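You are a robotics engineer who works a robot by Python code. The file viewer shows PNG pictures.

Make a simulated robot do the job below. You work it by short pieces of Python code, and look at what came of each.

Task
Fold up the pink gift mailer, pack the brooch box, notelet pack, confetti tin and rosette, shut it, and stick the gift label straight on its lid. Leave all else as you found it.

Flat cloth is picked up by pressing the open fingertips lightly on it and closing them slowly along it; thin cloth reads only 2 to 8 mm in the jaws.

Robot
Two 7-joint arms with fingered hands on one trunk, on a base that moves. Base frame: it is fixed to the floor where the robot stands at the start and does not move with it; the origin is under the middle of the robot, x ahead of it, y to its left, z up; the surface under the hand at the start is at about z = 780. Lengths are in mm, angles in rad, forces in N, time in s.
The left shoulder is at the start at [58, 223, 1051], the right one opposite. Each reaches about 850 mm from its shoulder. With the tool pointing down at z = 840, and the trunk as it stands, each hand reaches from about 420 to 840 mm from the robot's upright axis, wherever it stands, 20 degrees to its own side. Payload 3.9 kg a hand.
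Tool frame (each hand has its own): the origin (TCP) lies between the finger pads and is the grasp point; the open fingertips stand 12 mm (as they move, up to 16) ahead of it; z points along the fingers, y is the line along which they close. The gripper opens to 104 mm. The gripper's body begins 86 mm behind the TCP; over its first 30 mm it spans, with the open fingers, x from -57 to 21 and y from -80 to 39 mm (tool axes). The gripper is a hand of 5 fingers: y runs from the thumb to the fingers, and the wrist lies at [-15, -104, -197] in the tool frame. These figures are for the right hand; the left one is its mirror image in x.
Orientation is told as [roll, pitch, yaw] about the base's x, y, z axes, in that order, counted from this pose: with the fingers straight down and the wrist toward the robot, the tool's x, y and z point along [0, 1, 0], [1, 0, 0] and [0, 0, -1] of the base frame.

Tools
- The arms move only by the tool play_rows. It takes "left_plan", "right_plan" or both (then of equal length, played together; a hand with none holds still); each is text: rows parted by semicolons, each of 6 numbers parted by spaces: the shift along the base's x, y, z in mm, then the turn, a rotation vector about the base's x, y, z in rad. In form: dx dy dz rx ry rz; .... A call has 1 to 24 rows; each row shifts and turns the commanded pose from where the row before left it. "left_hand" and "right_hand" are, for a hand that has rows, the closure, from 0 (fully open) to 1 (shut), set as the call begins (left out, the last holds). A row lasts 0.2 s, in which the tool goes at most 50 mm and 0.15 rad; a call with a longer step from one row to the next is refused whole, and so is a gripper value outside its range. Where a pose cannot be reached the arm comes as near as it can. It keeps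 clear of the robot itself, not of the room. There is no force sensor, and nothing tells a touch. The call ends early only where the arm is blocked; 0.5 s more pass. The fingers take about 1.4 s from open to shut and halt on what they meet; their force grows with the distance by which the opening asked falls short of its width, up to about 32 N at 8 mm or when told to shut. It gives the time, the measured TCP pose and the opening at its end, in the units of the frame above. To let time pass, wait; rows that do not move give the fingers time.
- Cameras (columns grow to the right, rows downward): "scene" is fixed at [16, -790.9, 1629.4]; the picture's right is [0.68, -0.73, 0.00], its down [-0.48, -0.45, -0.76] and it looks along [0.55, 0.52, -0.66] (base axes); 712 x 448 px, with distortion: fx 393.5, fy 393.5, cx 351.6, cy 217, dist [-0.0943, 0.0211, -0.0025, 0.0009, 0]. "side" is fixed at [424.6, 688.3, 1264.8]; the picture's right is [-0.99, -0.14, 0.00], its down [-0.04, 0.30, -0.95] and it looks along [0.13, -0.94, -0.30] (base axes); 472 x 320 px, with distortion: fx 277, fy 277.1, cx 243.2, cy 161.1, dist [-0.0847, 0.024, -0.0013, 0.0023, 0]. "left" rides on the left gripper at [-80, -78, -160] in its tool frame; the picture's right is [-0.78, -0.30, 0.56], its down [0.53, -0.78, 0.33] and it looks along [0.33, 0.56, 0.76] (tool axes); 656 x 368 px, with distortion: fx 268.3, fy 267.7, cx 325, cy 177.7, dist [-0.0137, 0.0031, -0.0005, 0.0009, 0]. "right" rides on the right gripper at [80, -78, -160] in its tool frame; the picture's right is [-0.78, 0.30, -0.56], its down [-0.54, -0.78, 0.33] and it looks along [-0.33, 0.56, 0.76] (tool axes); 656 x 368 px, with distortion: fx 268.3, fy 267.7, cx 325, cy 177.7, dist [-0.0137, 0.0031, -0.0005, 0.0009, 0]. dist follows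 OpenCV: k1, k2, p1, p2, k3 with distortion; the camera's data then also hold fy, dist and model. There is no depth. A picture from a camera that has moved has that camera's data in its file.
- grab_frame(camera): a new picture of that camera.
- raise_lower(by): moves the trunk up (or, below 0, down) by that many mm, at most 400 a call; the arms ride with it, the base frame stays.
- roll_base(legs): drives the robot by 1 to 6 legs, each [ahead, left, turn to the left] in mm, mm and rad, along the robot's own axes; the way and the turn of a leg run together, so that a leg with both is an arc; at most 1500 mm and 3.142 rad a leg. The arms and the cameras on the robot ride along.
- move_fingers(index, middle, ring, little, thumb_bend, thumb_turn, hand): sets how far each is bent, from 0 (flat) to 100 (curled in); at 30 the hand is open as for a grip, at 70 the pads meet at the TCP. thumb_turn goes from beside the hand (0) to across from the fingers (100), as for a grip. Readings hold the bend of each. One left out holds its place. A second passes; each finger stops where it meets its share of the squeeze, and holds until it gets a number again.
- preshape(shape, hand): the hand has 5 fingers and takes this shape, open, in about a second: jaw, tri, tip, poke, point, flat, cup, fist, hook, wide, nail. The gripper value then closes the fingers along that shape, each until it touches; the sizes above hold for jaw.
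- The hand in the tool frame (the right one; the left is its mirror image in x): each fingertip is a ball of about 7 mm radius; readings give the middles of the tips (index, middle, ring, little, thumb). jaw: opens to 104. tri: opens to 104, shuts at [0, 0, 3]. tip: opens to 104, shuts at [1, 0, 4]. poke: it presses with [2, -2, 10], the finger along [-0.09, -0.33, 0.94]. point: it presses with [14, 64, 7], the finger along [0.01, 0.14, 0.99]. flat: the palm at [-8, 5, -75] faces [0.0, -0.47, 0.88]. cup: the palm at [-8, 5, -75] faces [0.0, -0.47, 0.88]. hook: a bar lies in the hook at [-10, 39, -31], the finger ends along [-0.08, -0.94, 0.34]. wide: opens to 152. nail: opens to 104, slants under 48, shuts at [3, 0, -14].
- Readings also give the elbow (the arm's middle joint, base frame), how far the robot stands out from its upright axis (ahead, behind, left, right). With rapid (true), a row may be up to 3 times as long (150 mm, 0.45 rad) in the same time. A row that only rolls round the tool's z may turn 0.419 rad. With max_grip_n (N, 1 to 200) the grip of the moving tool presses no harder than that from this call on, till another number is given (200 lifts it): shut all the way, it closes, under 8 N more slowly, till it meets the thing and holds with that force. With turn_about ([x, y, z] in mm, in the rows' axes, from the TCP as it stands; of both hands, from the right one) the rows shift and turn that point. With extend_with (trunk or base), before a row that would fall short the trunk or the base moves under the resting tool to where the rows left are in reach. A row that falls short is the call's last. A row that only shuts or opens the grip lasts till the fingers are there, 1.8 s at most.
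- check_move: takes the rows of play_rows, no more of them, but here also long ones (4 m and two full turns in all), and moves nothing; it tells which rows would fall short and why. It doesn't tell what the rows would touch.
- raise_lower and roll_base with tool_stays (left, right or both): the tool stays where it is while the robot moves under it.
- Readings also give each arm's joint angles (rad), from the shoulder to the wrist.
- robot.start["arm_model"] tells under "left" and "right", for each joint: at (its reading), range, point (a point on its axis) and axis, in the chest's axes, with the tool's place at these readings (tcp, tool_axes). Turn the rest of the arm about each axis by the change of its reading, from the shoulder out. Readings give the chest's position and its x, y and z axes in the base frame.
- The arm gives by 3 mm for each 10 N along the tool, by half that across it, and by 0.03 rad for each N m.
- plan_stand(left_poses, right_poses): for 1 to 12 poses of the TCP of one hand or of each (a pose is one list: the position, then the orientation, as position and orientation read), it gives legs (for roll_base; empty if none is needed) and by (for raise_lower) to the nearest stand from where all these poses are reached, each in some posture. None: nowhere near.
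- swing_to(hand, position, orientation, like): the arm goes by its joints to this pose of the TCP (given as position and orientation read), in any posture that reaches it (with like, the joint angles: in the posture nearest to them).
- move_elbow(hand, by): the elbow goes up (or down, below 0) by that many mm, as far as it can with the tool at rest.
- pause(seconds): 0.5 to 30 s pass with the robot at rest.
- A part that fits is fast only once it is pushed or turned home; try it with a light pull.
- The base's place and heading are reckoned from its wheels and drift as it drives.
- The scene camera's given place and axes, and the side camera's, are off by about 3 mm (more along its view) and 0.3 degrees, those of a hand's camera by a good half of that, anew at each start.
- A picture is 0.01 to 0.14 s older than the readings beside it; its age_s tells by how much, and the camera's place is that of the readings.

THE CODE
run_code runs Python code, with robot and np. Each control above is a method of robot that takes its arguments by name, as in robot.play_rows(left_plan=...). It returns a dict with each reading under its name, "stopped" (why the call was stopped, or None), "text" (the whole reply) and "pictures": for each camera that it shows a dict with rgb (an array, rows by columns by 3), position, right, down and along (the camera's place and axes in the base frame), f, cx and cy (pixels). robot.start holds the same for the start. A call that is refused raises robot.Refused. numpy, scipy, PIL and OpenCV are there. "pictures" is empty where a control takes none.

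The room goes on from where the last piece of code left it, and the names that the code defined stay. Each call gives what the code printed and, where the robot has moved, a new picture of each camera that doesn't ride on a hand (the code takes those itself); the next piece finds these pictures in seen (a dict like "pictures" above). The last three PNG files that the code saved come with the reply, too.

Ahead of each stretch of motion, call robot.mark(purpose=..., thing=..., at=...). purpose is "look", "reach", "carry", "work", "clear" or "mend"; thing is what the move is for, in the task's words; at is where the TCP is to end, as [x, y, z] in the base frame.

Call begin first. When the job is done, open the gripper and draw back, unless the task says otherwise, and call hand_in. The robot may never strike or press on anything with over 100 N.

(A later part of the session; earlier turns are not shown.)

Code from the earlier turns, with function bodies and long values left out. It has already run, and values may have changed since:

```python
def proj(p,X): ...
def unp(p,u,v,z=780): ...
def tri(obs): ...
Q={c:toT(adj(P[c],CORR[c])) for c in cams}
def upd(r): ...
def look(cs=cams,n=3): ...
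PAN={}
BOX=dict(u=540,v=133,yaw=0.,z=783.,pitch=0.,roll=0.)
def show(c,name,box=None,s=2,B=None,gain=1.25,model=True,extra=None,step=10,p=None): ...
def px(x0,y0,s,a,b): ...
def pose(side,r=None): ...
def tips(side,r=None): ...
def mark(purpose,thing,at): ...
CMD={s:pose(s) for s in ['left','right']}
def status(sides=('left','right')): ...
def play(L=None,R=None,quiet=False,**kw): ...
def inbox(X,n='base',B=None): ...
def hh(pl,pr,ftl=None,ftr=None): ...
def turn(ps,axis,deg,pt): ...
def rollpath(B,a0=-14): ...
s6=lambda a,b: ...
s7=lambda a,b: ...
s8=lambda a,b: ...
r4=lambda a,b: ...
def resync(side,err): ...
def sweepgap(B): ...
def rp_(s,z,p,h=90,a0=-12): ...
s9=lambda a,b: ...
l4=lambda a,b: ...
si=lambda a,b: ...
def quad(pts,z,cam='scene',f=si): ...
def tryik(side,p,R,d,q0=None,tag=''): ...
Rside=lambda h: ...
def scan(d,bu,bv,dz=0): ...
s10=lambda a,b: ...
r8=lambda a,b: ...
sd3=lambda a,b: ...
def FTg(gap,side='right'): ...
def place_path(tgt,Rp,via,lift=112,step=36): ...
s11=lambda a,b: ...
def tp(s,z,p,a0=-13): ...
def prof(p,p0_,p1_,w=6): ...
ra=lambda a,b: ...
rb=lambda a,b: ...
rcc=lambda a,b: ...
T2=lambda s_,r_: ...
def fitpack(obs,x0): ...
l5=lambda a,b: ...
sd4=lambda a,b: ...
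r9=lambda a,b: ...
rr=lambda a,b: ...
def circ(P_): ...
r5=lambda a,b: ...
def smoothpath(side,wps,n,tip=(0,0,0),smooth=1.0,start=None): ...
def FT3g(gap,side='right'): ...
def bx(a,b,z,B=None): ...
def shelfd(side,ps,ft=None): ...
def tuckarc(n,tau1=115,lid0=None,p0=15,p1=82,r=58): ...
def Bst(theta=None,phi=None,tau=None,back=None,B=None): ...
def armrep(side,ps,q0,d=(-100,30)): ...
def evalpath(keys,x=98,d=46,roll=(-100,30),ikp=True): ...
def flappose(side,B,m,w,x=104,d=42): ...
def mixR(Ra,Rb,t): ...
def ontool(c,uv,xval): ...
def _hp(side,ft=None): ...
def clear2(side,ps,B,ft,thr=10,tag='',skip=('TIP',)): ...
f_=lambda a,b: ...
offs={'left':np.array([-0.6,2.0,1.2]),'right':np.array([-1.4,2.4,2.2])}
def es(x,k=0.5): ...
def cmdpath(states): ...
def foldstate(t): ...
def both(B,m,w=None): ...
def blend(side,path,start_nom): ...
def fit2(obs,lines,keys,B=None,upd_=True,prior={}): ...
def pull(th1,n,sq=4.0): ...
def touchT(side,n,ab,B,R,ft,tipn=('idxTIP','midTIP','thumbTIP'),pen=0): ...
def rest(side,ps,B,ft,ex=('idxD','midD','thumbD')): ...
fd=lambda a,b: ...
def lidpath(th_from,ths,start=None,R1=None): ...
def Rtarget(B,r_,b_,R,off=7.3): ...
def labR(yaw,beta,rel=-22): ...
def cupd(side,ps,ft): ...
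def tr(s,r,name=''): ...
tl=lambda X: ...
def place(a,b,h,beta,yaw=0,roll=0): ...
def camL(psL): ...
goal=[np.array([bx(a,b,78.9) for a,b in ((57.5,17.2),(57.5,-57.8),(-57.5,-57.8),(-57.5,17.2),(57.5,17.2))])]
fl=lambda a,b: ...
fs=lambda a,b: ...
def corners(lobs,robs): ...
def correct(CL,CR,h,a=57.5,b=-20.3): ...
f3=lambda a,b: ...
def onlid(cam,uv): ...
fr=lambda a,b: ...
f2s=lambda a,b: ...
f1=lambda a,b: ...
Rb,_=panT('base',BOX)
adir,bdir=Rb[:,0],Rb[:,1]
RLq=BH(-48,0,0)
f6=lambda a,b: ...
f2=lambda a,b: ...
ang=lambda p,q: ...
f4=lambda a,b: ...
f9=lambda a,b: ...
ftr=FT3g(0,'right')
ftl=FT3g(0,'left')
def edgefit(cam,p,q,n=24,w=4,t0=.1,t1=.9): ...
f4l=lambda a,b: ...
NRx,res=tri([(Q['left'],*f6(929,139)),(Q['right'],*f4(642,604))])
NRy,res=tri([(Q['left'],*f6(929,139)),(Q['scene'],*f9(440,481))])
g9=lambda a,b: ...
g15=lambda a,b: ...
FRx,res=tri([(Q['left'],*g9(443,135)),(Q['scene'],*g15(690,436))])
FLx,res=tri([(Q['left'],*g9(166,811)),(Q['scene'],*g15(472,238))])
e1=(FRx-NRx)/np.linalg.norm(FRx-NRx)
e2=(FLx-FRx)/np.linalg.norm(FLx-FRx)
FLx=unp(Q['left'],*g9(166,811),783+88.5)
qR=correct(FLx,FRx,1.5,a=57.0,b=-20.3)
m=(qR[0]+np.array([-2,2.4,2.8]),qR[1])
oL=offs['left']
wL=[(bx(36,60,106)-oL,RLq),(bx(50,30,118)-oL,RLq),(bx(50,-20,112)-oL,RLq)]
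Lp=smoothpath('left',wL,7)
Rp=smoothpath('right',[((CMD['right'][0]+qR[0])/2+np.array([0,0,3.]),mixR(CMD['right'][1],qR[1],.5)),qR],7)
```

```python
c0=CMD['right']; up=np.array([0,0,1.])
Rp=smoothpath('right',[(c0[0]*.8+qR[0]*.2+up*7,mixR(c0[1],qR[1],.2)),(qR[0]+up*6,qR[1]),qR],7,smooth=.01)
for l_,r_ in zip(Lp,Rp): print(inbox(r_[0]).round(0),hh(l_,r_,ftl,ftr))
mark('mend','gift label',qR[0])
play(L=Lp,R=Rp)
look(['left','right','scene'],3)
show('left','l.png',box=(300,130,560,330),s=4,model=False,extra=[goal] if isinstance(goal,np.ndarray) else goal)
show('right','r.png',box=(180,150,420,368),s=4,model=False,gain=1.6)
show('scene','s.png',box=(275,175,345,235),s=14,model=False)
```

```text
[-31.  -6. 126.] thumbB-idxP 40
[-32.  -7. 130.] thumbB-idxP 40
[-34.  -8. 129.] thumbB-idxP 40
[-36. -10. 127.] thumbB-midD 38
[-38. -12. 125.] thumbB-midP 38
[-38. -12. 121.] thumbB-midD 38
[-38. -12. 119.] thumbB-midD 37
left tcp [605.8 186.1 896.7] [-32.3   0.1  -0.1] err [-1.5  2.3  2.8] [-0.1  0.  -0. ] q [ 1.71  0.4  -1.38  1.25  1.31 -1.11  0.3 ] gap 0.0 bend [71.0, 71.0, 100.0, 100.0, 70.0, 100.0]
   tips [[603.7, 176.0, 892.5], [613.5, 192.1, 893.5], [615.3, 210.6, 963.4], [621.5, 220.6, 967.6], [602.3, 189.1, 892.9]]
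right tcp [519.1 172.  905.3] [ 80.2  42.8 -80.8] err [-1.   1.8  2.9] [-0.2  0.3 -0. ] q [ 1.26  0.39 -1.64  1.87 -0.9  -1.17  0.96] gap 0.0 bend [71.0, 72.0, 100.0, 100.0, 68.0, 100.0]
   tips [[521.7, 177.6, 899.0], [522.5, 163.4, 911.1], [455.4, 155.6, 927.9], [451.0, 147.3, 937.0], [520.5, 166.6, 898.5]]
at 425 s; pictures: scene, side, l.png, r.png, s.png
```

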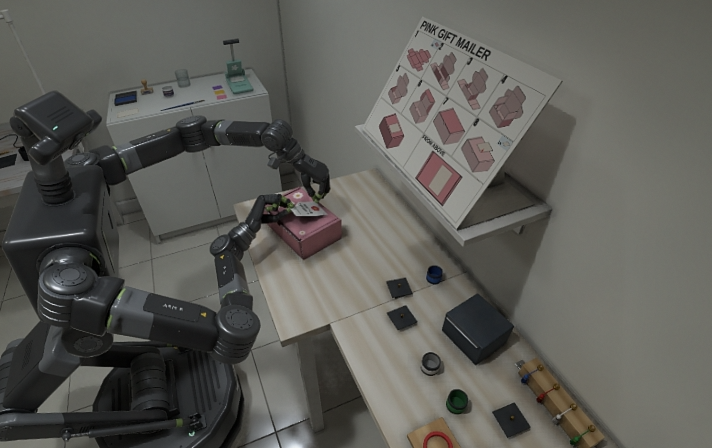

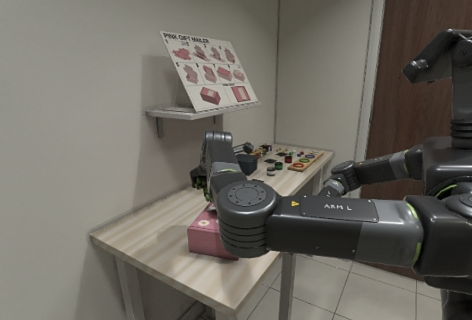

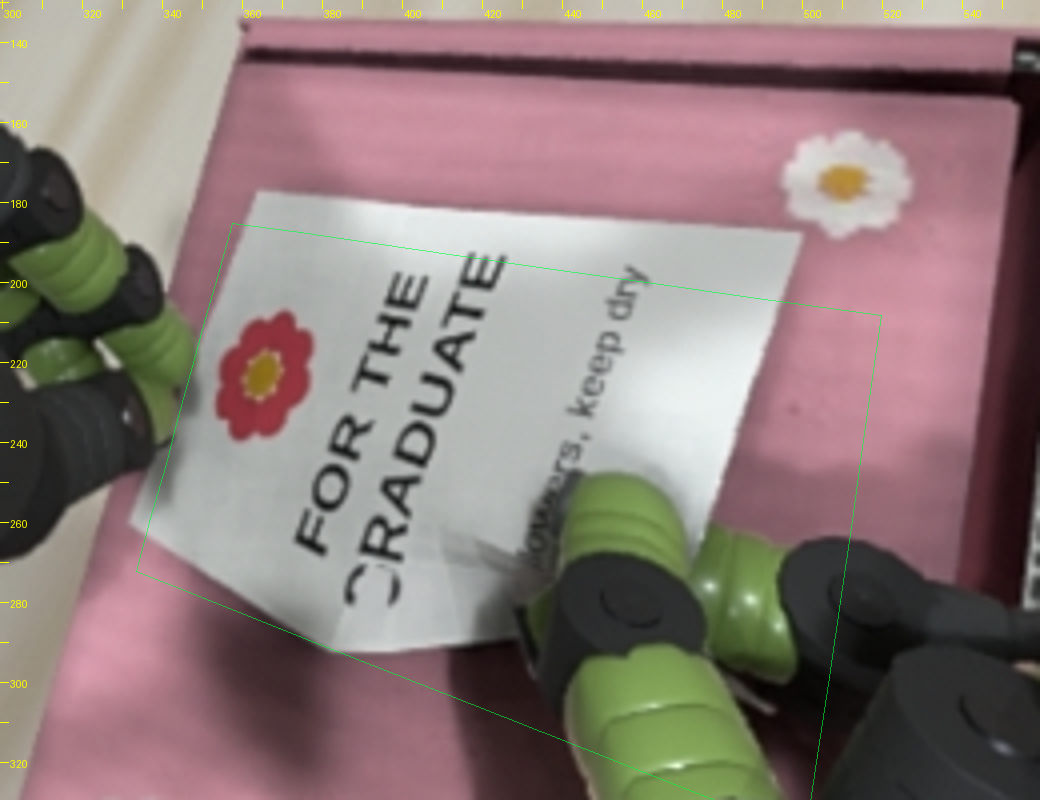

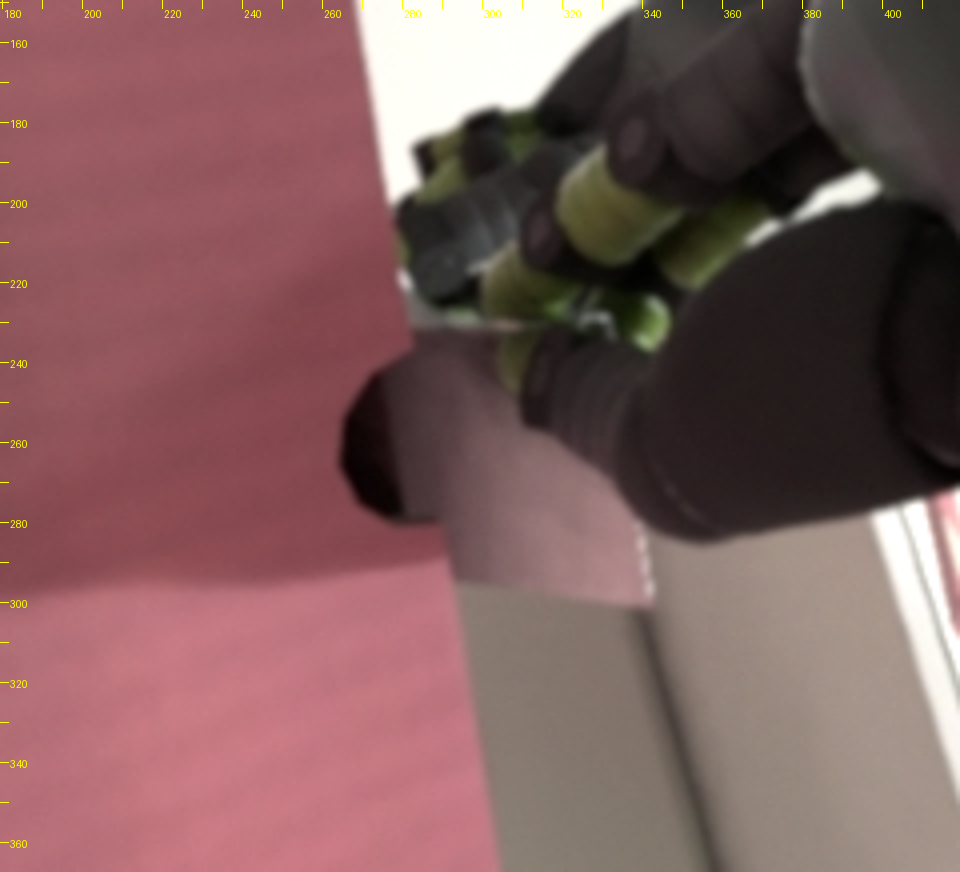

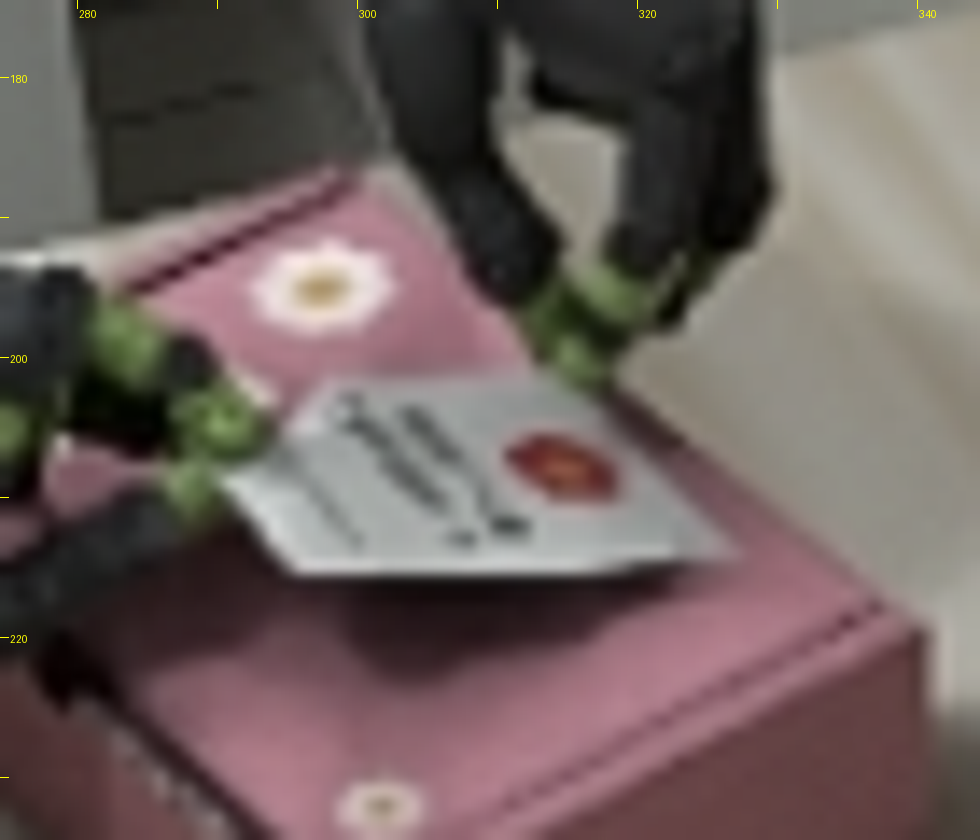

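```python
h4=lambda a,b: px(300,130,4,a,b); h14=lambda a,b: px(275,175,14,a,b)
FRx,res=tri([(Q['left'],*h4(257,191)),(Q['scene'],*h14(745,557))]); print('FR',inbox(FRx).round(1),res,onlid('left',h4(257,191)))
FLx,res=tri([(Q['left'],*h4(128,521)),(Q['scene'],*h14(545,372))]); print('FL',inbox(FLx).round(1),res,onlid('left',h4(128,521)))
NRx,res=tri([(Q['left'],*h4(804,232)),(Q['right'],*f4(655,610))]); print('NR',inbox(NRx).round(1),res)
NRy,res=tri([(Q['left'],*h4(804,232)),(Q['scene'],*h14(295,574))]); print('NR',inbox(NRy).round(1),res)
print(np.linalg.norm(FRx-FLx),np.linalg.norm(FRx-NRx))
print('far',edgefit('left',h4(257,191),h4(128,521),t1=.35,w=3))
print('back',edgefit('left',h4(238,75),h4(175,250),w=3),edgefit('left',h4(110,490),h4(22,790),w=3))
print('lidR',edgefit('left',h4(250,63),h4(1010,98),w=2))
for t in tips('right'): print(inbox(t).round(1))
```

```text
FR [ 55.4 -69.4  76.9] [array([-0.8, -0.3]), array([-0.2,  0.2])] [ 53.54880427 -68.79607229]
FL [57.2  5.1 83.4] [array([1.1, 0.4]), array([ 0.2, -0.2])] [61.20026038  5.6107079 ]
NR [-50.6 -61.4 124.3] [array([ 1.7, -1.3]), array([-0.9, -1.2])]
NR [-49.9 -60.7 124.3] [array([-0.3, -0.2]), array([-0.,  0.])]
74.85992850720346 116.44636248639681
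far (array([ 54.82438782, -51.46974466]), np.float64(85.06207246751299), np.float64(0.044034132284970114))
back (array([ 68.53834374, -73.87342771]), np.float64(90.52696241811434), np.float64(0.0752744467078506)) (array([67.5431581 , 32.27657059]), np.float64(90.4134690939487), np.float64(0.3598229315728908))
lidR (array([-12.18450453, -99.75737744]), np.float64(-179.13603427561344), np.float64(0.1054099401169496))
[-34.9  -4.9 116. ]
[-37.9 -18.9 128.1]
[-104.6   -8.2  144.9]
[-111.1  -15.   154. ]
[-39.  -15.3 115.5]
at 425 s; pictures: none, as the robot has not moved
```

```python
c0=CMD['right']; pin=bx(-38,-17,122)
q=turn(c0,up,4.2,pin); q=(q[0]+bdir*3.0-adir*0.5,q[1])
Rp=[(c0[0]*.85+q[0]*.15+up*4,mixR(c0[1],q[1],.15)),(c0[0]*.2+q[0]*.8+up*5,mixR(c0[1],q[1],.8)),(q[0]+up*2,q[1]),q]
clear2('right',(q[0]+np.array([-1,2,2.8]),q[1]),BOX,ftr,14,'R')
mark('mend','gift label',q[0])
play(R=Rp)
look(['left','right','scene'],3)
show('left','l.png',box=(300,130,560,330),s=4,model=False,extra=[goal] if isinstance(goal,np.ndarray) else goal)
show('right','r.png',box=(180,150,420,368),s=4,model=False,gain=1.6)
show('scene','s.png',box=(275,175,345,235),s=14,model=False)
for t in tips('right'): print(inbox(t).round(1))
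```

```text
R | front:thumbB 7i; lid:thumbB 12o; tuck:thumbB 12o; TABLE:cam 21
left tcp [605.9 185.7 896.5] [-32.3   0.1  -0.1] err [-1.3  1.9  2.6] [-0.1  0.  -0. ] q [ 1.71  0.4  -1.38  1.25  1.31 -1.11  0.3 ] gap 0.0 bend [71.0, 71.0, 100.0, 100.0, 70.0, 100.0]
   tips [[603.8, 175.6, 892.3], [613.7, 191.8, 893.3], [615.5, 210.2, 963.2], [621.7, 220.3, 967.4], [602.4, 188.7, 892.7]]
right tcp [516.4 174.6 906.1] [ 84.2  42.9 -80.7] err [-2.   1.8  3.7] [-0.1  0.4 -0.1] q [ 1.27  0.42 -1.64  1.88 -0.92 -1.09  1.02] gap 0.0 bend [71.0, 72.0, 100.0, 100.0, 67.0, 100.0]
   tips [[518.1, 180.4, 901.6], [520.4, 166.2, 911.9], [454.1, 153.5, 928.8], [450.3, 144.9, 937.8], [518.0, 169.3, 900.6]]
[-37.5  -1.3 118.6]
[-39.2 -15.6 128.9]
[-106.5   -9.8  145.8]
[-112.4  -17.1  154.8]
[-40.6 -12.  117.6]
at 426 s; pictures: scene, side, l.png, r.png, s.png
```

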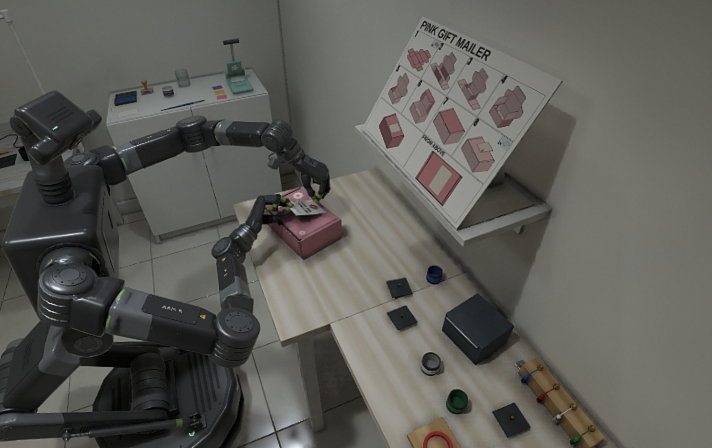

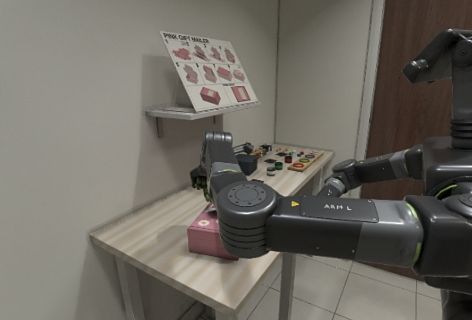

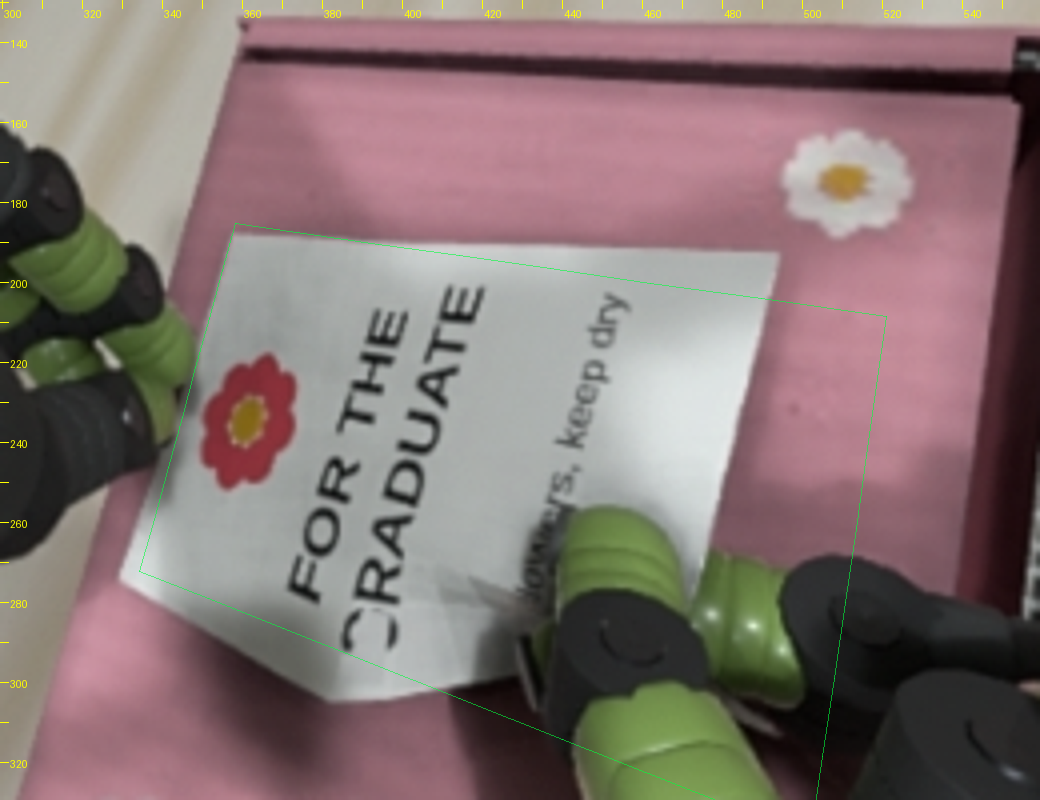

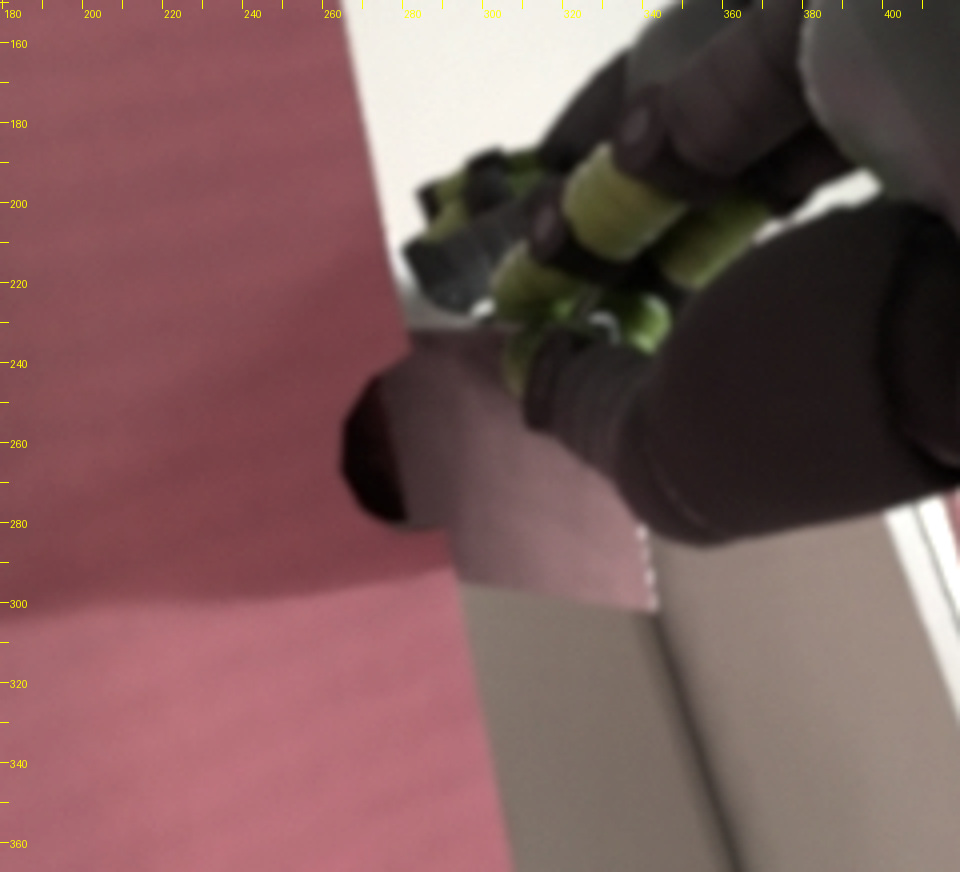

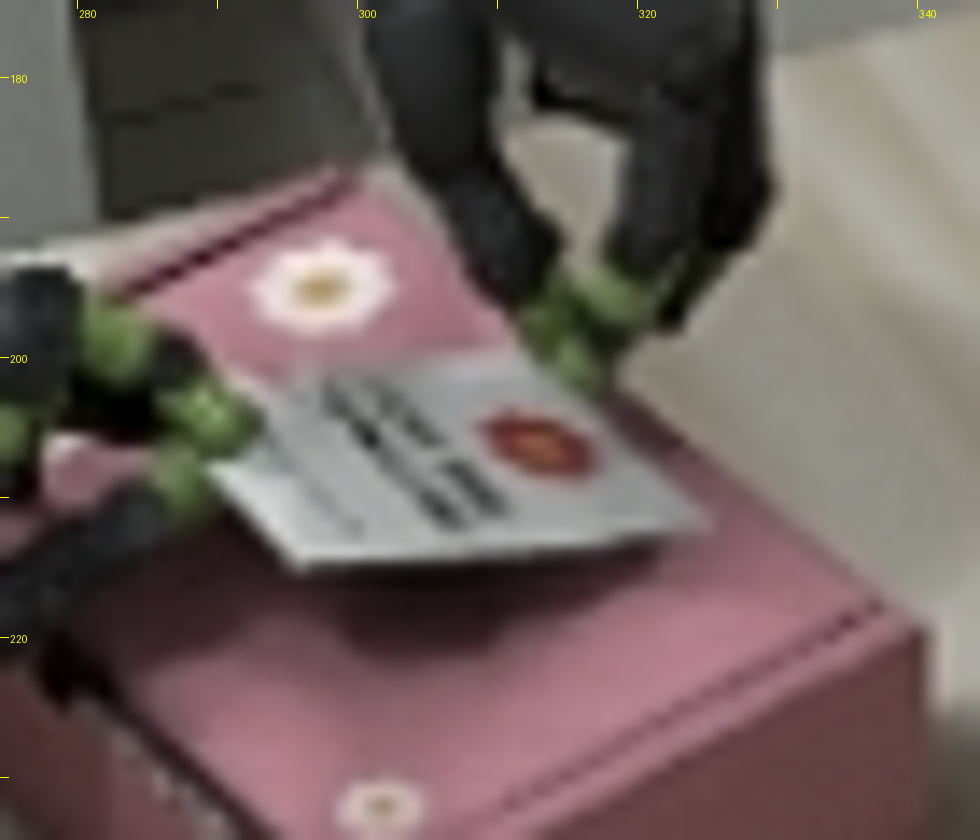

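```python
FRx,res=tri([(Q['left'],*h4(232,234)),(Q['scene'],*h14(714,524))]); print('FR',inbox(FRx).round(1),res,onlid('left',h4(232,234)))
FLx,res=tri([(Q['left'],*h4(118,578)),(Q['scene'],*h14(513,347))]); print('FL',inbox(FLx).round(1),res,onlid('left',h4(118,578)))
NRx,res=tri([(Q['left'],*h4(780,253)),(Q['right'],*f4(658,612))]); print('NR',inbox(NRx).round(1),res)
NRy,res=tri([(Q['left'],*h4(780,253)),(Q['scene'],*h14(297,570))]); print('NR',inbox(NRy).round(1),res)
print(np.linalg.norm(FRx-FLx),np.linalg.norm(FRx-NRx))
print('far',edgefit('left',h4(232,234),h4(118,578),t1=.25,w=3))
print('back',edgefit('left',h4(238,75),h4(175,250),w=3),edgefit('left',h4(110,490),h4(22,790),w=3))
```

```text
FR [ 56.5 -58.2  79.5] [array([0.4, 0.1]), array([ 0.1, -0.1])] [ 57.32750061 -58.44146607]
FL [56.1 16.2 84.2] [array([1. , 0.4]), array([ 0.2, -0.2])] [60.47294824 17.05966932]
NR [-47.7 -58.4 123.8] [array([ 1.3, -1.2]), array([-0.7, -1. ])]
NR [-47.4 -58.  122.5] [array([0.5, 0.3]), array([ 0.1, -0. ])]
74.5323283657221 113.23513353525013
far (array([ 57.3197607 , -44.60399531]), np.float64(88.39413830760047), np.float64(0.04432084692005758))
back (array([ 69.64547277, -73.94675873]), np.float64(90.43046347660513), np.float64(0.05856218568645835)) (array([68.72266233, 32.48736476]), np.float64(90.39706086391071), np.float64(0.3768482240383224))
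at 426 s; pictures: none, as the robot has not moved
```

```python
c0=CMD['right']; pin=bx(-40,-14,123)
q=turn(c0,bdir,8,pin); q=(q[0]+adir*4.5-up*5,q[1])
oxy=np.array([-0.5,1.9,0])
Lp=[(bx(a_,-20,z_)-oxy,RLq) for a_,z_ in [(42,104),(38,98),(38,92.7),(38,87.3),(38,84),(38,82)]]
Rp=[(c0[0]*(1-t)+q[0]*t,mixR(c0[1],q[1],t)) for t in (0,0,.5,1,1,1)]
m=(q[0]+np.array([-1.5,2,3.]),q[1]); clear2('right',m,BOX,ftr,16,'R'); print(hh(Lp[-1],m,ftl,ftr))
mark('work','gift label',bx(38,-20,89))
play(L=Lp,R=Rp)
look(['left','right','scene'],3)
show('left','l.png',box=(300,130,560,330),s=4,model=False,extra=[goal] if isinstance(goal,np.ndarray) else goal)
show('right','r.png',box=(180,150,420,368),s=4,model=False,gain=1.6)
show('scene','s.png',box=(275,175,345,235),s=14,model=False)
for t in tips('left'): print(inbox(t).round(1))
```

```text
R | front:thumbB 8i; lid:thumbB 12o; tuck:thumbB 12o
thumbB-midD 18
left tcp [596.6 182.1 872.2] [-32.3   0.4  -0.2] err [0.2 1.2 7.2] [-0.4 -0.2  0. ] q [ 1.68  0.42 -1.42  1.31  1.27 -1.06  0.35] gap 0.0 bend [71.0, 71.0, 100.0, 100.0, 70.0, 100.0]
   tips [[594.5, 172.0, 868.1], [604.4, 188.2, 869.0], [605.8, 206.9, 938.9], [612.0, 217.0, 943.1], [592.2, 184.5, 869.8]]
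right tcp [521.5 175.5 898.8] [ 77.8  39.5 -71. ] err [-0.8  1.7  1.5] [-0.2  0.4 -0.1] q [ 1.31  0.43 -1.61  1.91 -0.7  -1.06  0.92] gap 0.0 bend [71.0, 72.0, 100.0, 100.0, 68.0, 100.0]
   tips [[522.5, 181.1, 893.4], [526.3, 167.4, 904.3], [462.8, 155.5, 930.4], [460.3, 147.3, 940.2], [522.4, 170.0, 893.3]]
[ 33.8 -30.   85.1]
[ 47.6 -17.2  86. ]
[ 54.    0.5 155.9]
[ 62.7   8.5 160.1]
[ 34.9 -17.4  86.8]
at 427 s; pictures: scene, side, l.png, r.png, s.png
```

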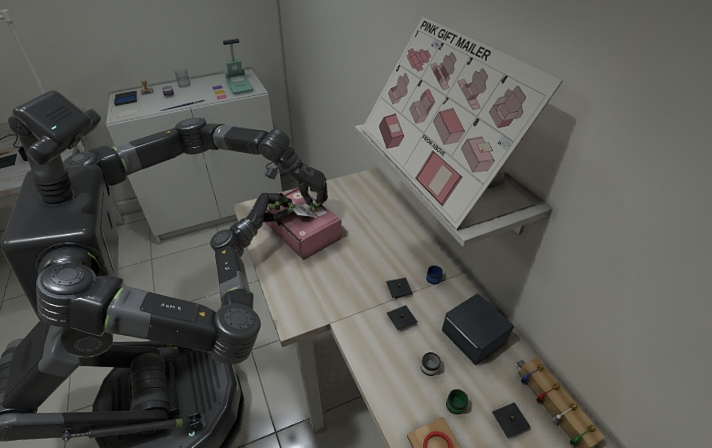

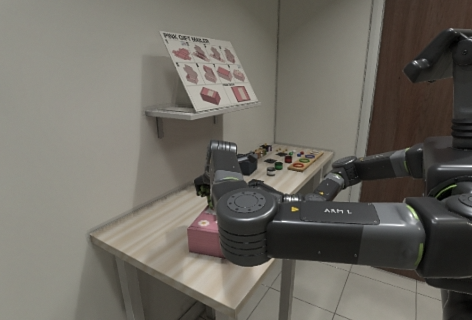

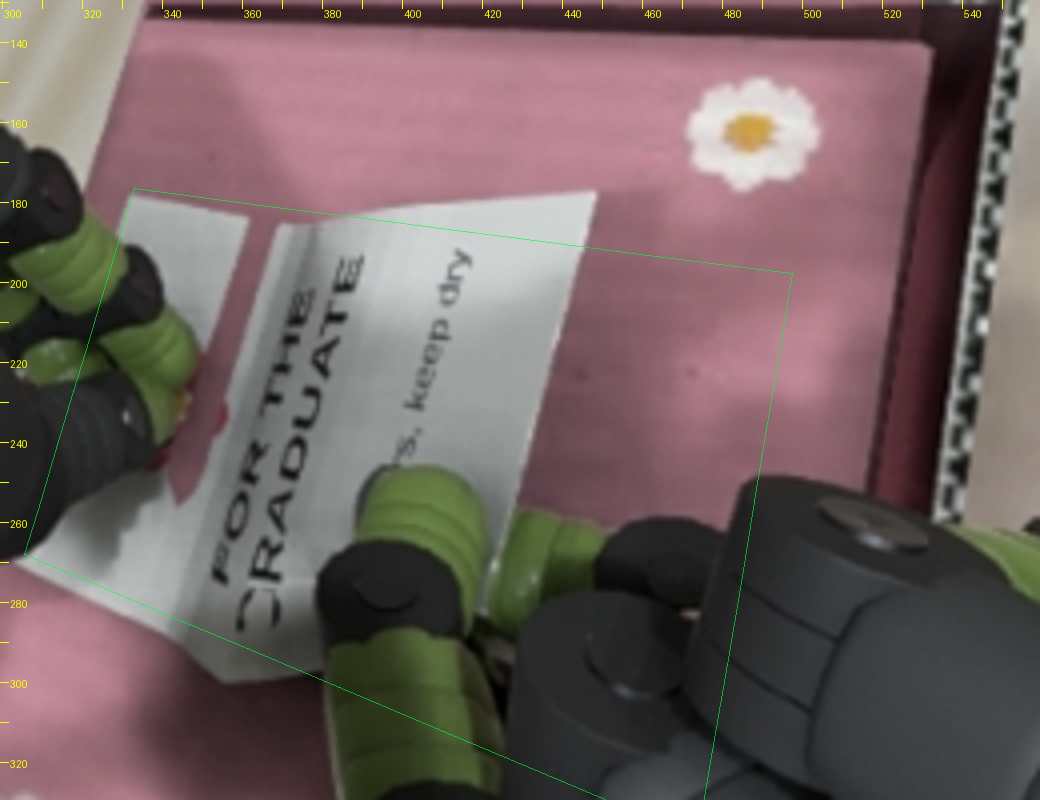

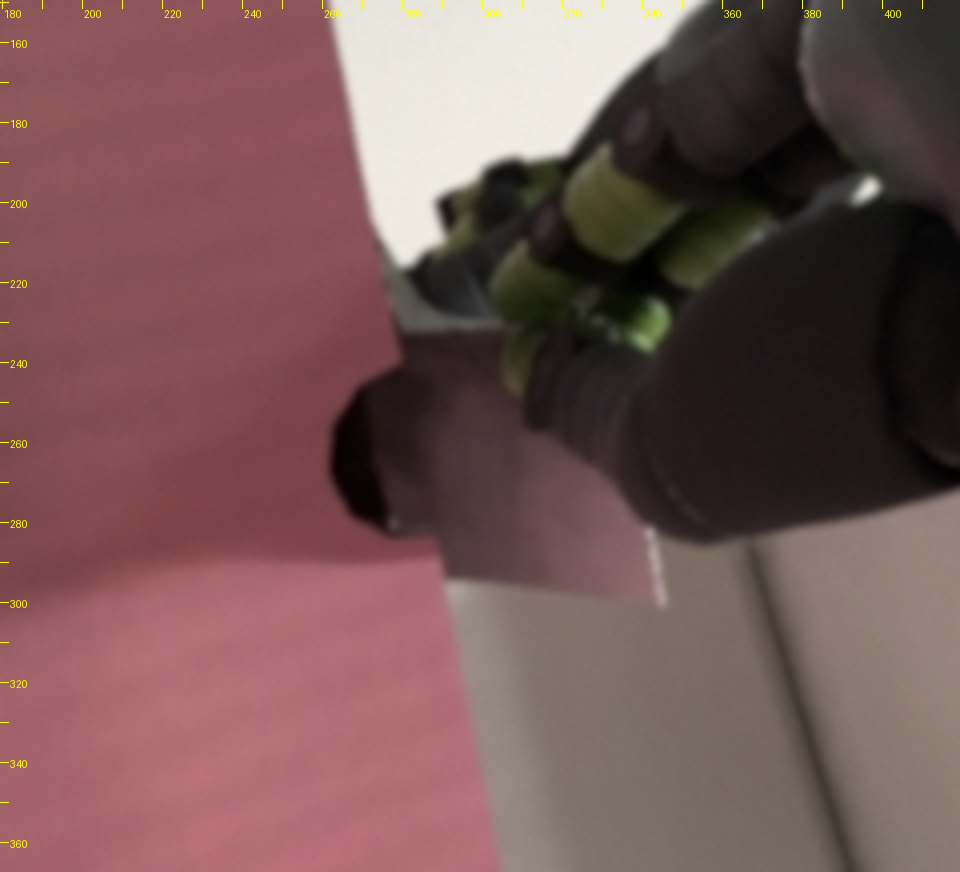

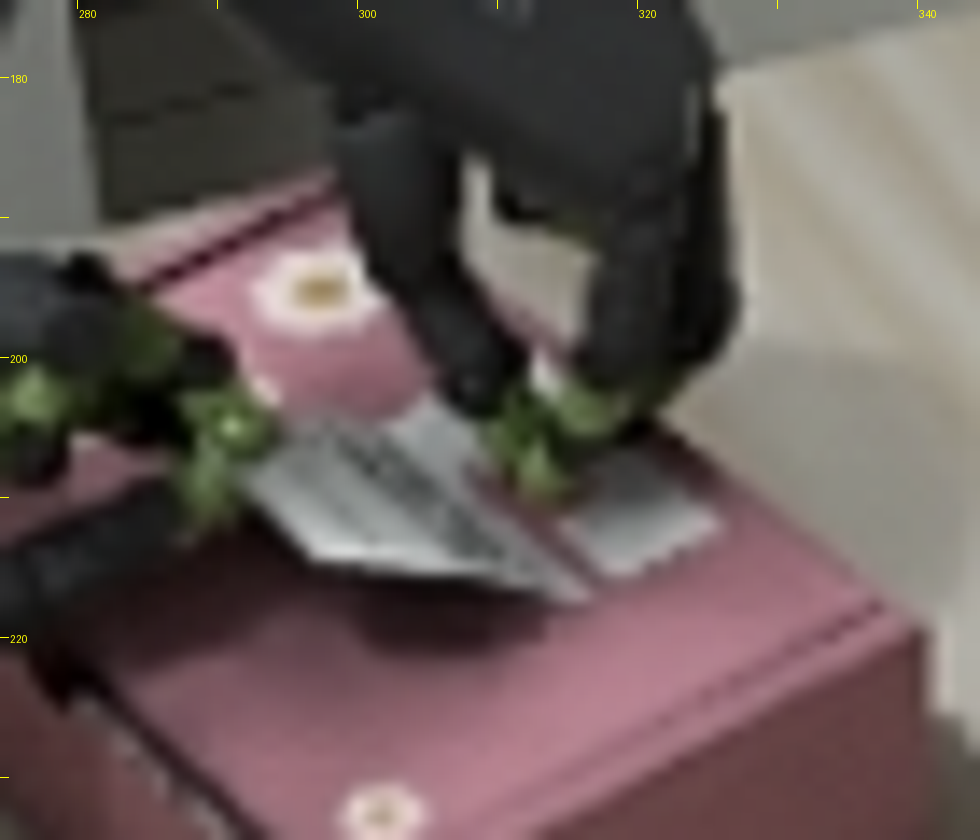

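```python
print('FR',onlid('left',h4(130,195)),'R2',onlid('left',h4(250,218)),'FL',onlid('left',h4(15,567)))
print('right edge',edgefit('left',h4(250,218),h4(130,195),w=3,t0=.15,t1=.85)); print('left edge',edgefit('left',h4(160,633),h4(15,567),w=3,t0=.15,t1=.85))
print('back',edgefit('left',h4(140,28),h4(88,175),w=3))
for g in (0,20,30,40):
    f=FT3g(g,'right'); f[4]=ftr[4]; print(g,hh(pose('left'),pose('right'),ftl,f))
show('left','l.png',s=2,model=True,B=BOX)
```

```text
FR [ 57.95145375 -59.37327661] R2 [ 29.42240282 -58.68572538] FL [57.34800859 17.11172554]
right edge (array([ 43.22568148, -59.15722822]), np.float64(-1.6663407183719217), np.float64(0.05267067737388255))
left edge (array([39.63248552, 16.79500971]), np.float64(-0.3280061514027072), np.float64(0.03371242730444846))
back (array([ 70.12897394, -79.53379293]), np.float64(90.78287465343594), np.float64(0.05776325076412212))
0 thumbB-midD 19
20 thumbB-midTIP 14
30 thumbB-midTIP 13
40 thumbB-midTIP 11
at 427 s; pictures: l.png
```

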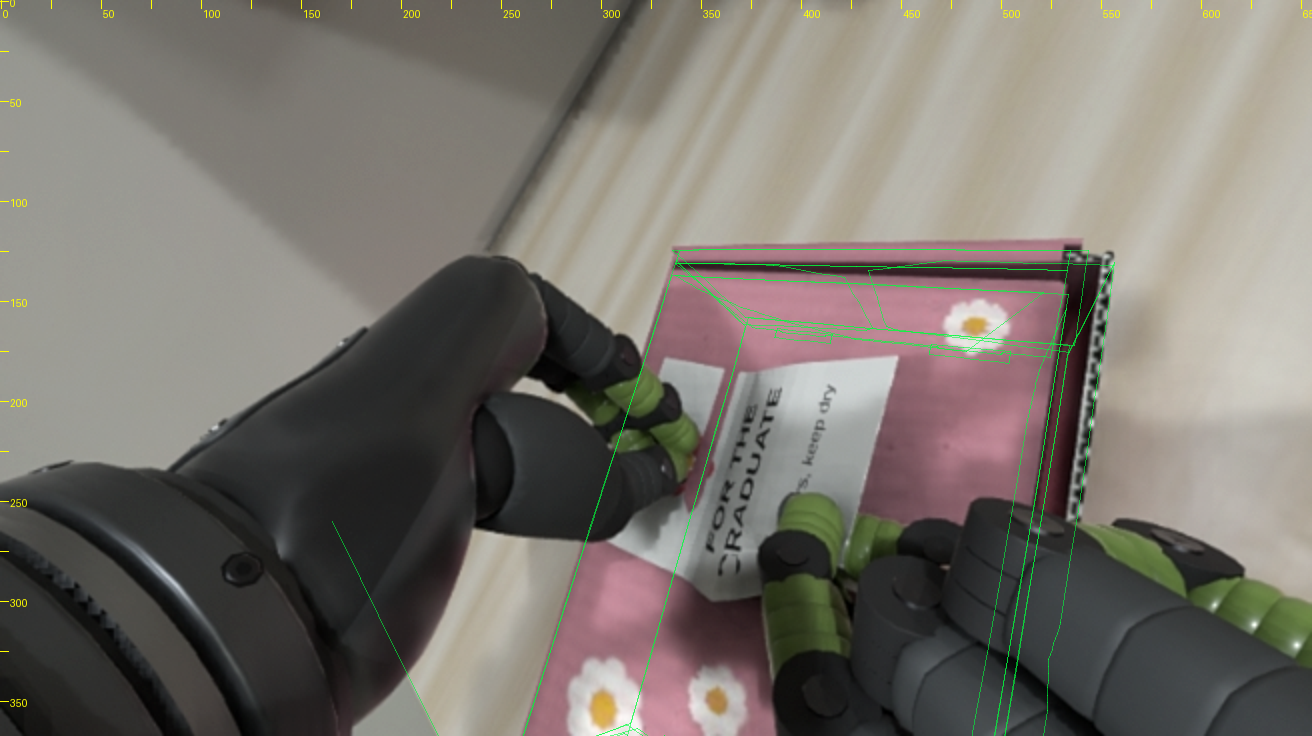

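```python
mark('clear','gift label',pose('right')[0])
upd(robot.move_fingers(index=58,middle=58,hand='right')); status()
look(['left','right','scene'],3)
show('left','l.png',box=(300,130,560,330),s=4,model=False,extra=[goal] if isinstance(goal,np.ndarray) else goal)
show('right','r.png',box=(180,150,420,368),s=4,model=False,gain=1.6)
show('scene','s.png',box=(275,175,345,235),s=14,model=False)
for t in tips('right'): print(inbox(t).round(1))
```

```text
left tcp [596.6 182.  872.2] [-32.3   0.4  -0.2] err [0.2 1.1 7.2] [-0.4 -0.2  0. ] q [ 1.68  0.42 -1.42  1.31  1.27 -1.06  0.35] gap 0.0 bend [71.0, 71.0, 100.0, 100.0, 70.0, 100.0]
   tips [[594.6, 171.9, 868.1], [604.4, 188.1, 869.0], [605.8, 206.8, 938.9], [612.0, 216.9, 943.1], [592.2, 184.4, 869.8]]
right tcp [521.5 175.5 899. ] [ 77.8  39.5 -70.9] err [-0.8  1.7  1.7] [-0.1  0.4 -0. ] q [ 1.31  0.43 -1.61  1.91 -0.7  -1.06  0.93] gap 10.3 bend [60.0, 60.0, 100.0, 100.0, 68.0, 100.0]
   tips [[529.2, 192.8, 900.5], [534.1, 182.1, 915.7], [462.8, 155.9, 931.5], [459.9, 147.6, 939.9], [522.4, 170.0, 893.5]]
[-23.5   7.6 117.5]
[-21.7  -4.  132.7]
[-97.4  -9.9 148.5]
[-102.5  -17.1  156.9]
[-36.2 -12.4 110.5]
at 429 s; pictures: scene, side, l.png, r.png, s.png
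```

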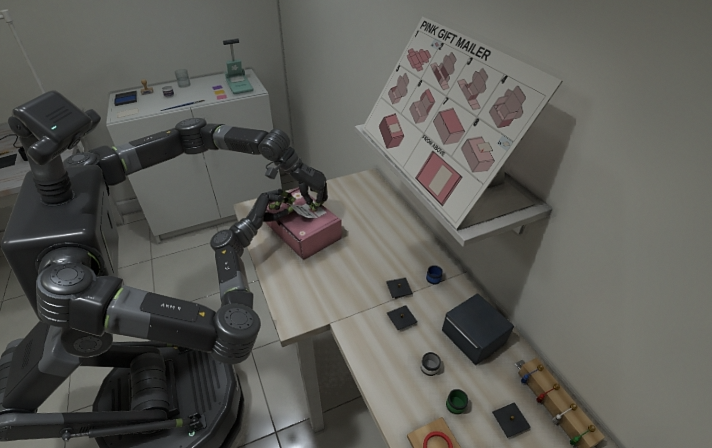

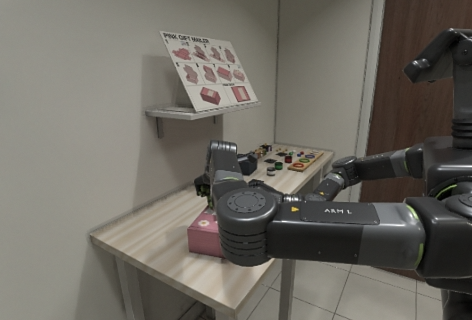

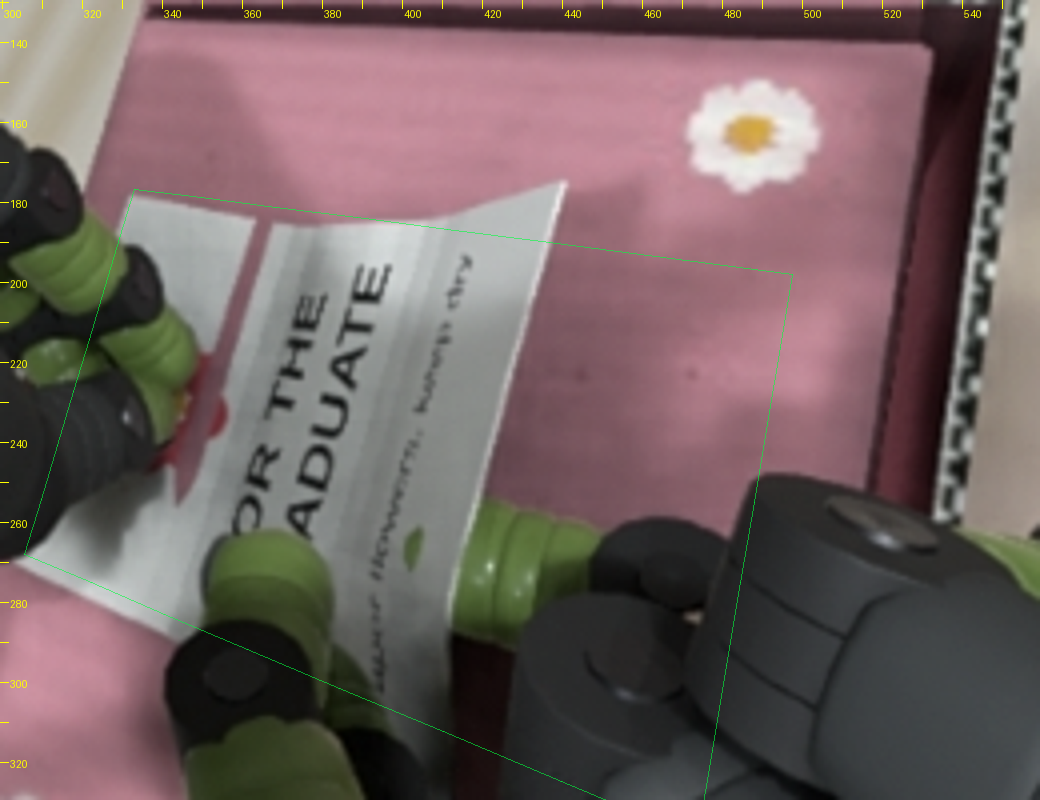

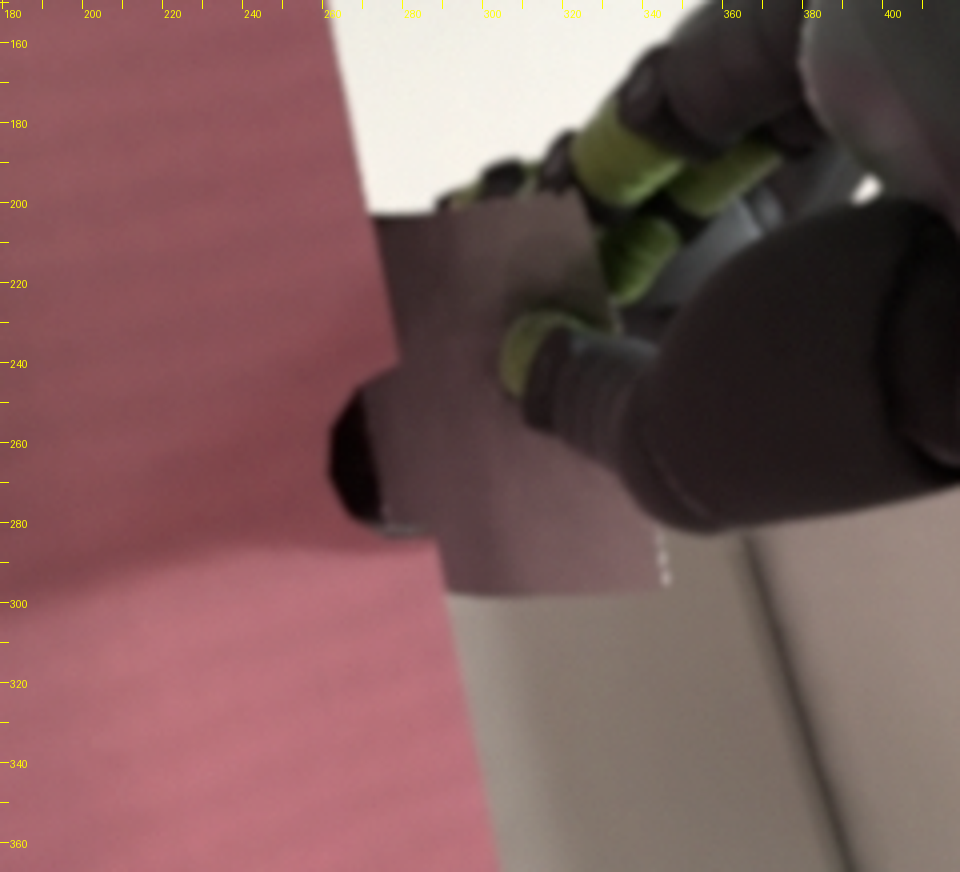

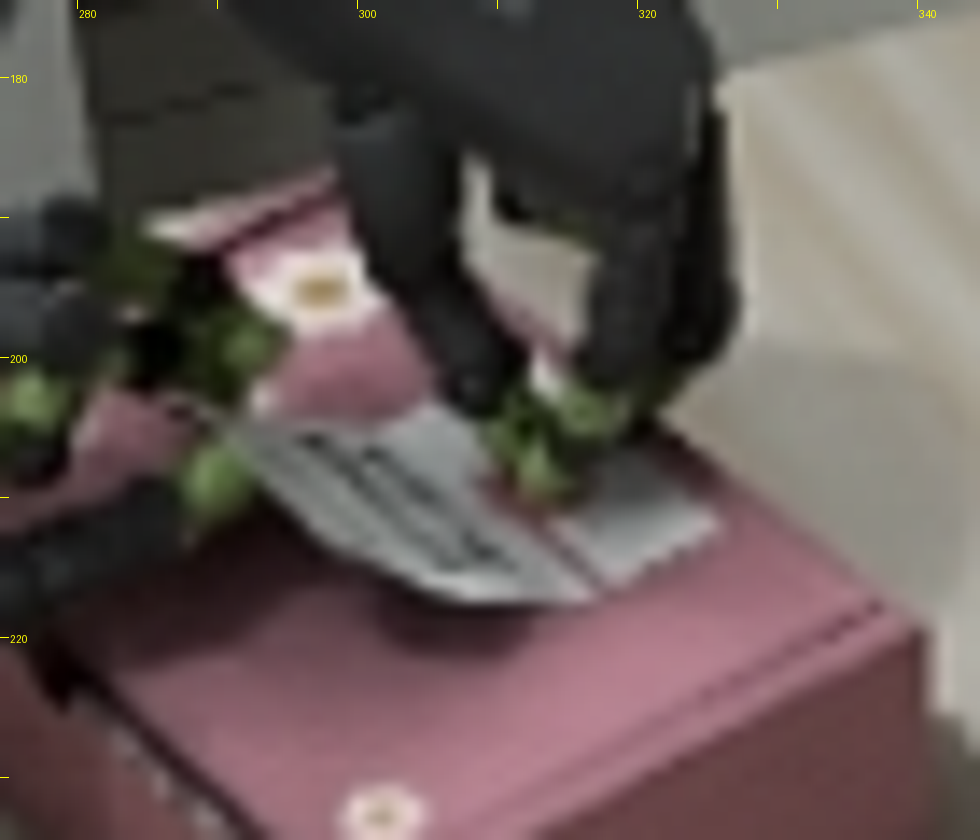

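```python
show('scene','s.png',box=(270,205,345,265),s=13,model=False,gain=1.6)
show('left','l.png',box=(480,110,580,200),s=9,model=False,gain=1.4)
for z in (70,72,74,76,78): print(z,inbox(unp(Q['left'],*h4(932,47),783+z)).round(1))
for n in ('lid','tuck','dustR','front'): print(n,PAN[n])
```

```text
70 [ -69.  -102.6   70. ]
72 [ -69.  -101.7   72. ]
74 [ -69.1 -100.7   74. ]
76 [-69.1 -99.7  76. ]
78 [-69.2 -98.8  78. ]
lid {'par': 'back', 'h0': array([149.,   1.,   0.]), 'ax': array([ 0., -1.,  0.]), 'poly': array([[149., -97.,   0.],
       [288., -97.,   0.],
       [288.,  97.,   0.],
       [149.,  97.,   0.]])}
tuck {'par': 'lid', 'h0': array([288.,   1.,   0.]), 'ax': array([ 0., -1.,  0.]), 'poly': array([[288. , -92.5,   0. ],
       [343. , -92.5,   0. ],
       [355. , -87. ,   0. ],
       [360. , -76. ,   0. ],
       [360. ,  76. ,   0. ],
       [355. ,  87. ,   0. ],
       [343. ,  92.5,   0. ],
       [288. ,  92.5,   0. ]])}
dustR {'par': 'lid', 'h0': array([  1., -97.,   0.]), 'ax': array([-1.,  0.,  0.]), 'poly': array([[ 151.,  -97.,    0.],
       [ 155., -115.,    0.],
       [ 166., -133.,    0.],
       [ 185., -151.,    0.],
       [ 211., -166.,    0.],
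       [ 257., -166.,    0.],
       [ 282.,  -97.,    0.]])}
front {'par': 'base', 'h0': array([-71.3,  -1. ,   0. ]), 'ax': array([0., 1., 0.]), 'poly': array([[ -71.3, -105.5,    0. ],
       [-149.5, -105.5,    0. ],
       [-149.5,  -10. ,    0. ],
       [-140. ,    0. ,    0. ],
       [-149.5,   10. ,    0. ],
       [-149.5,  105.5,    0. ],
       [ -71.3,  105.5,    0. ]])}
at 429 s; pictures: s.png, l.png
```

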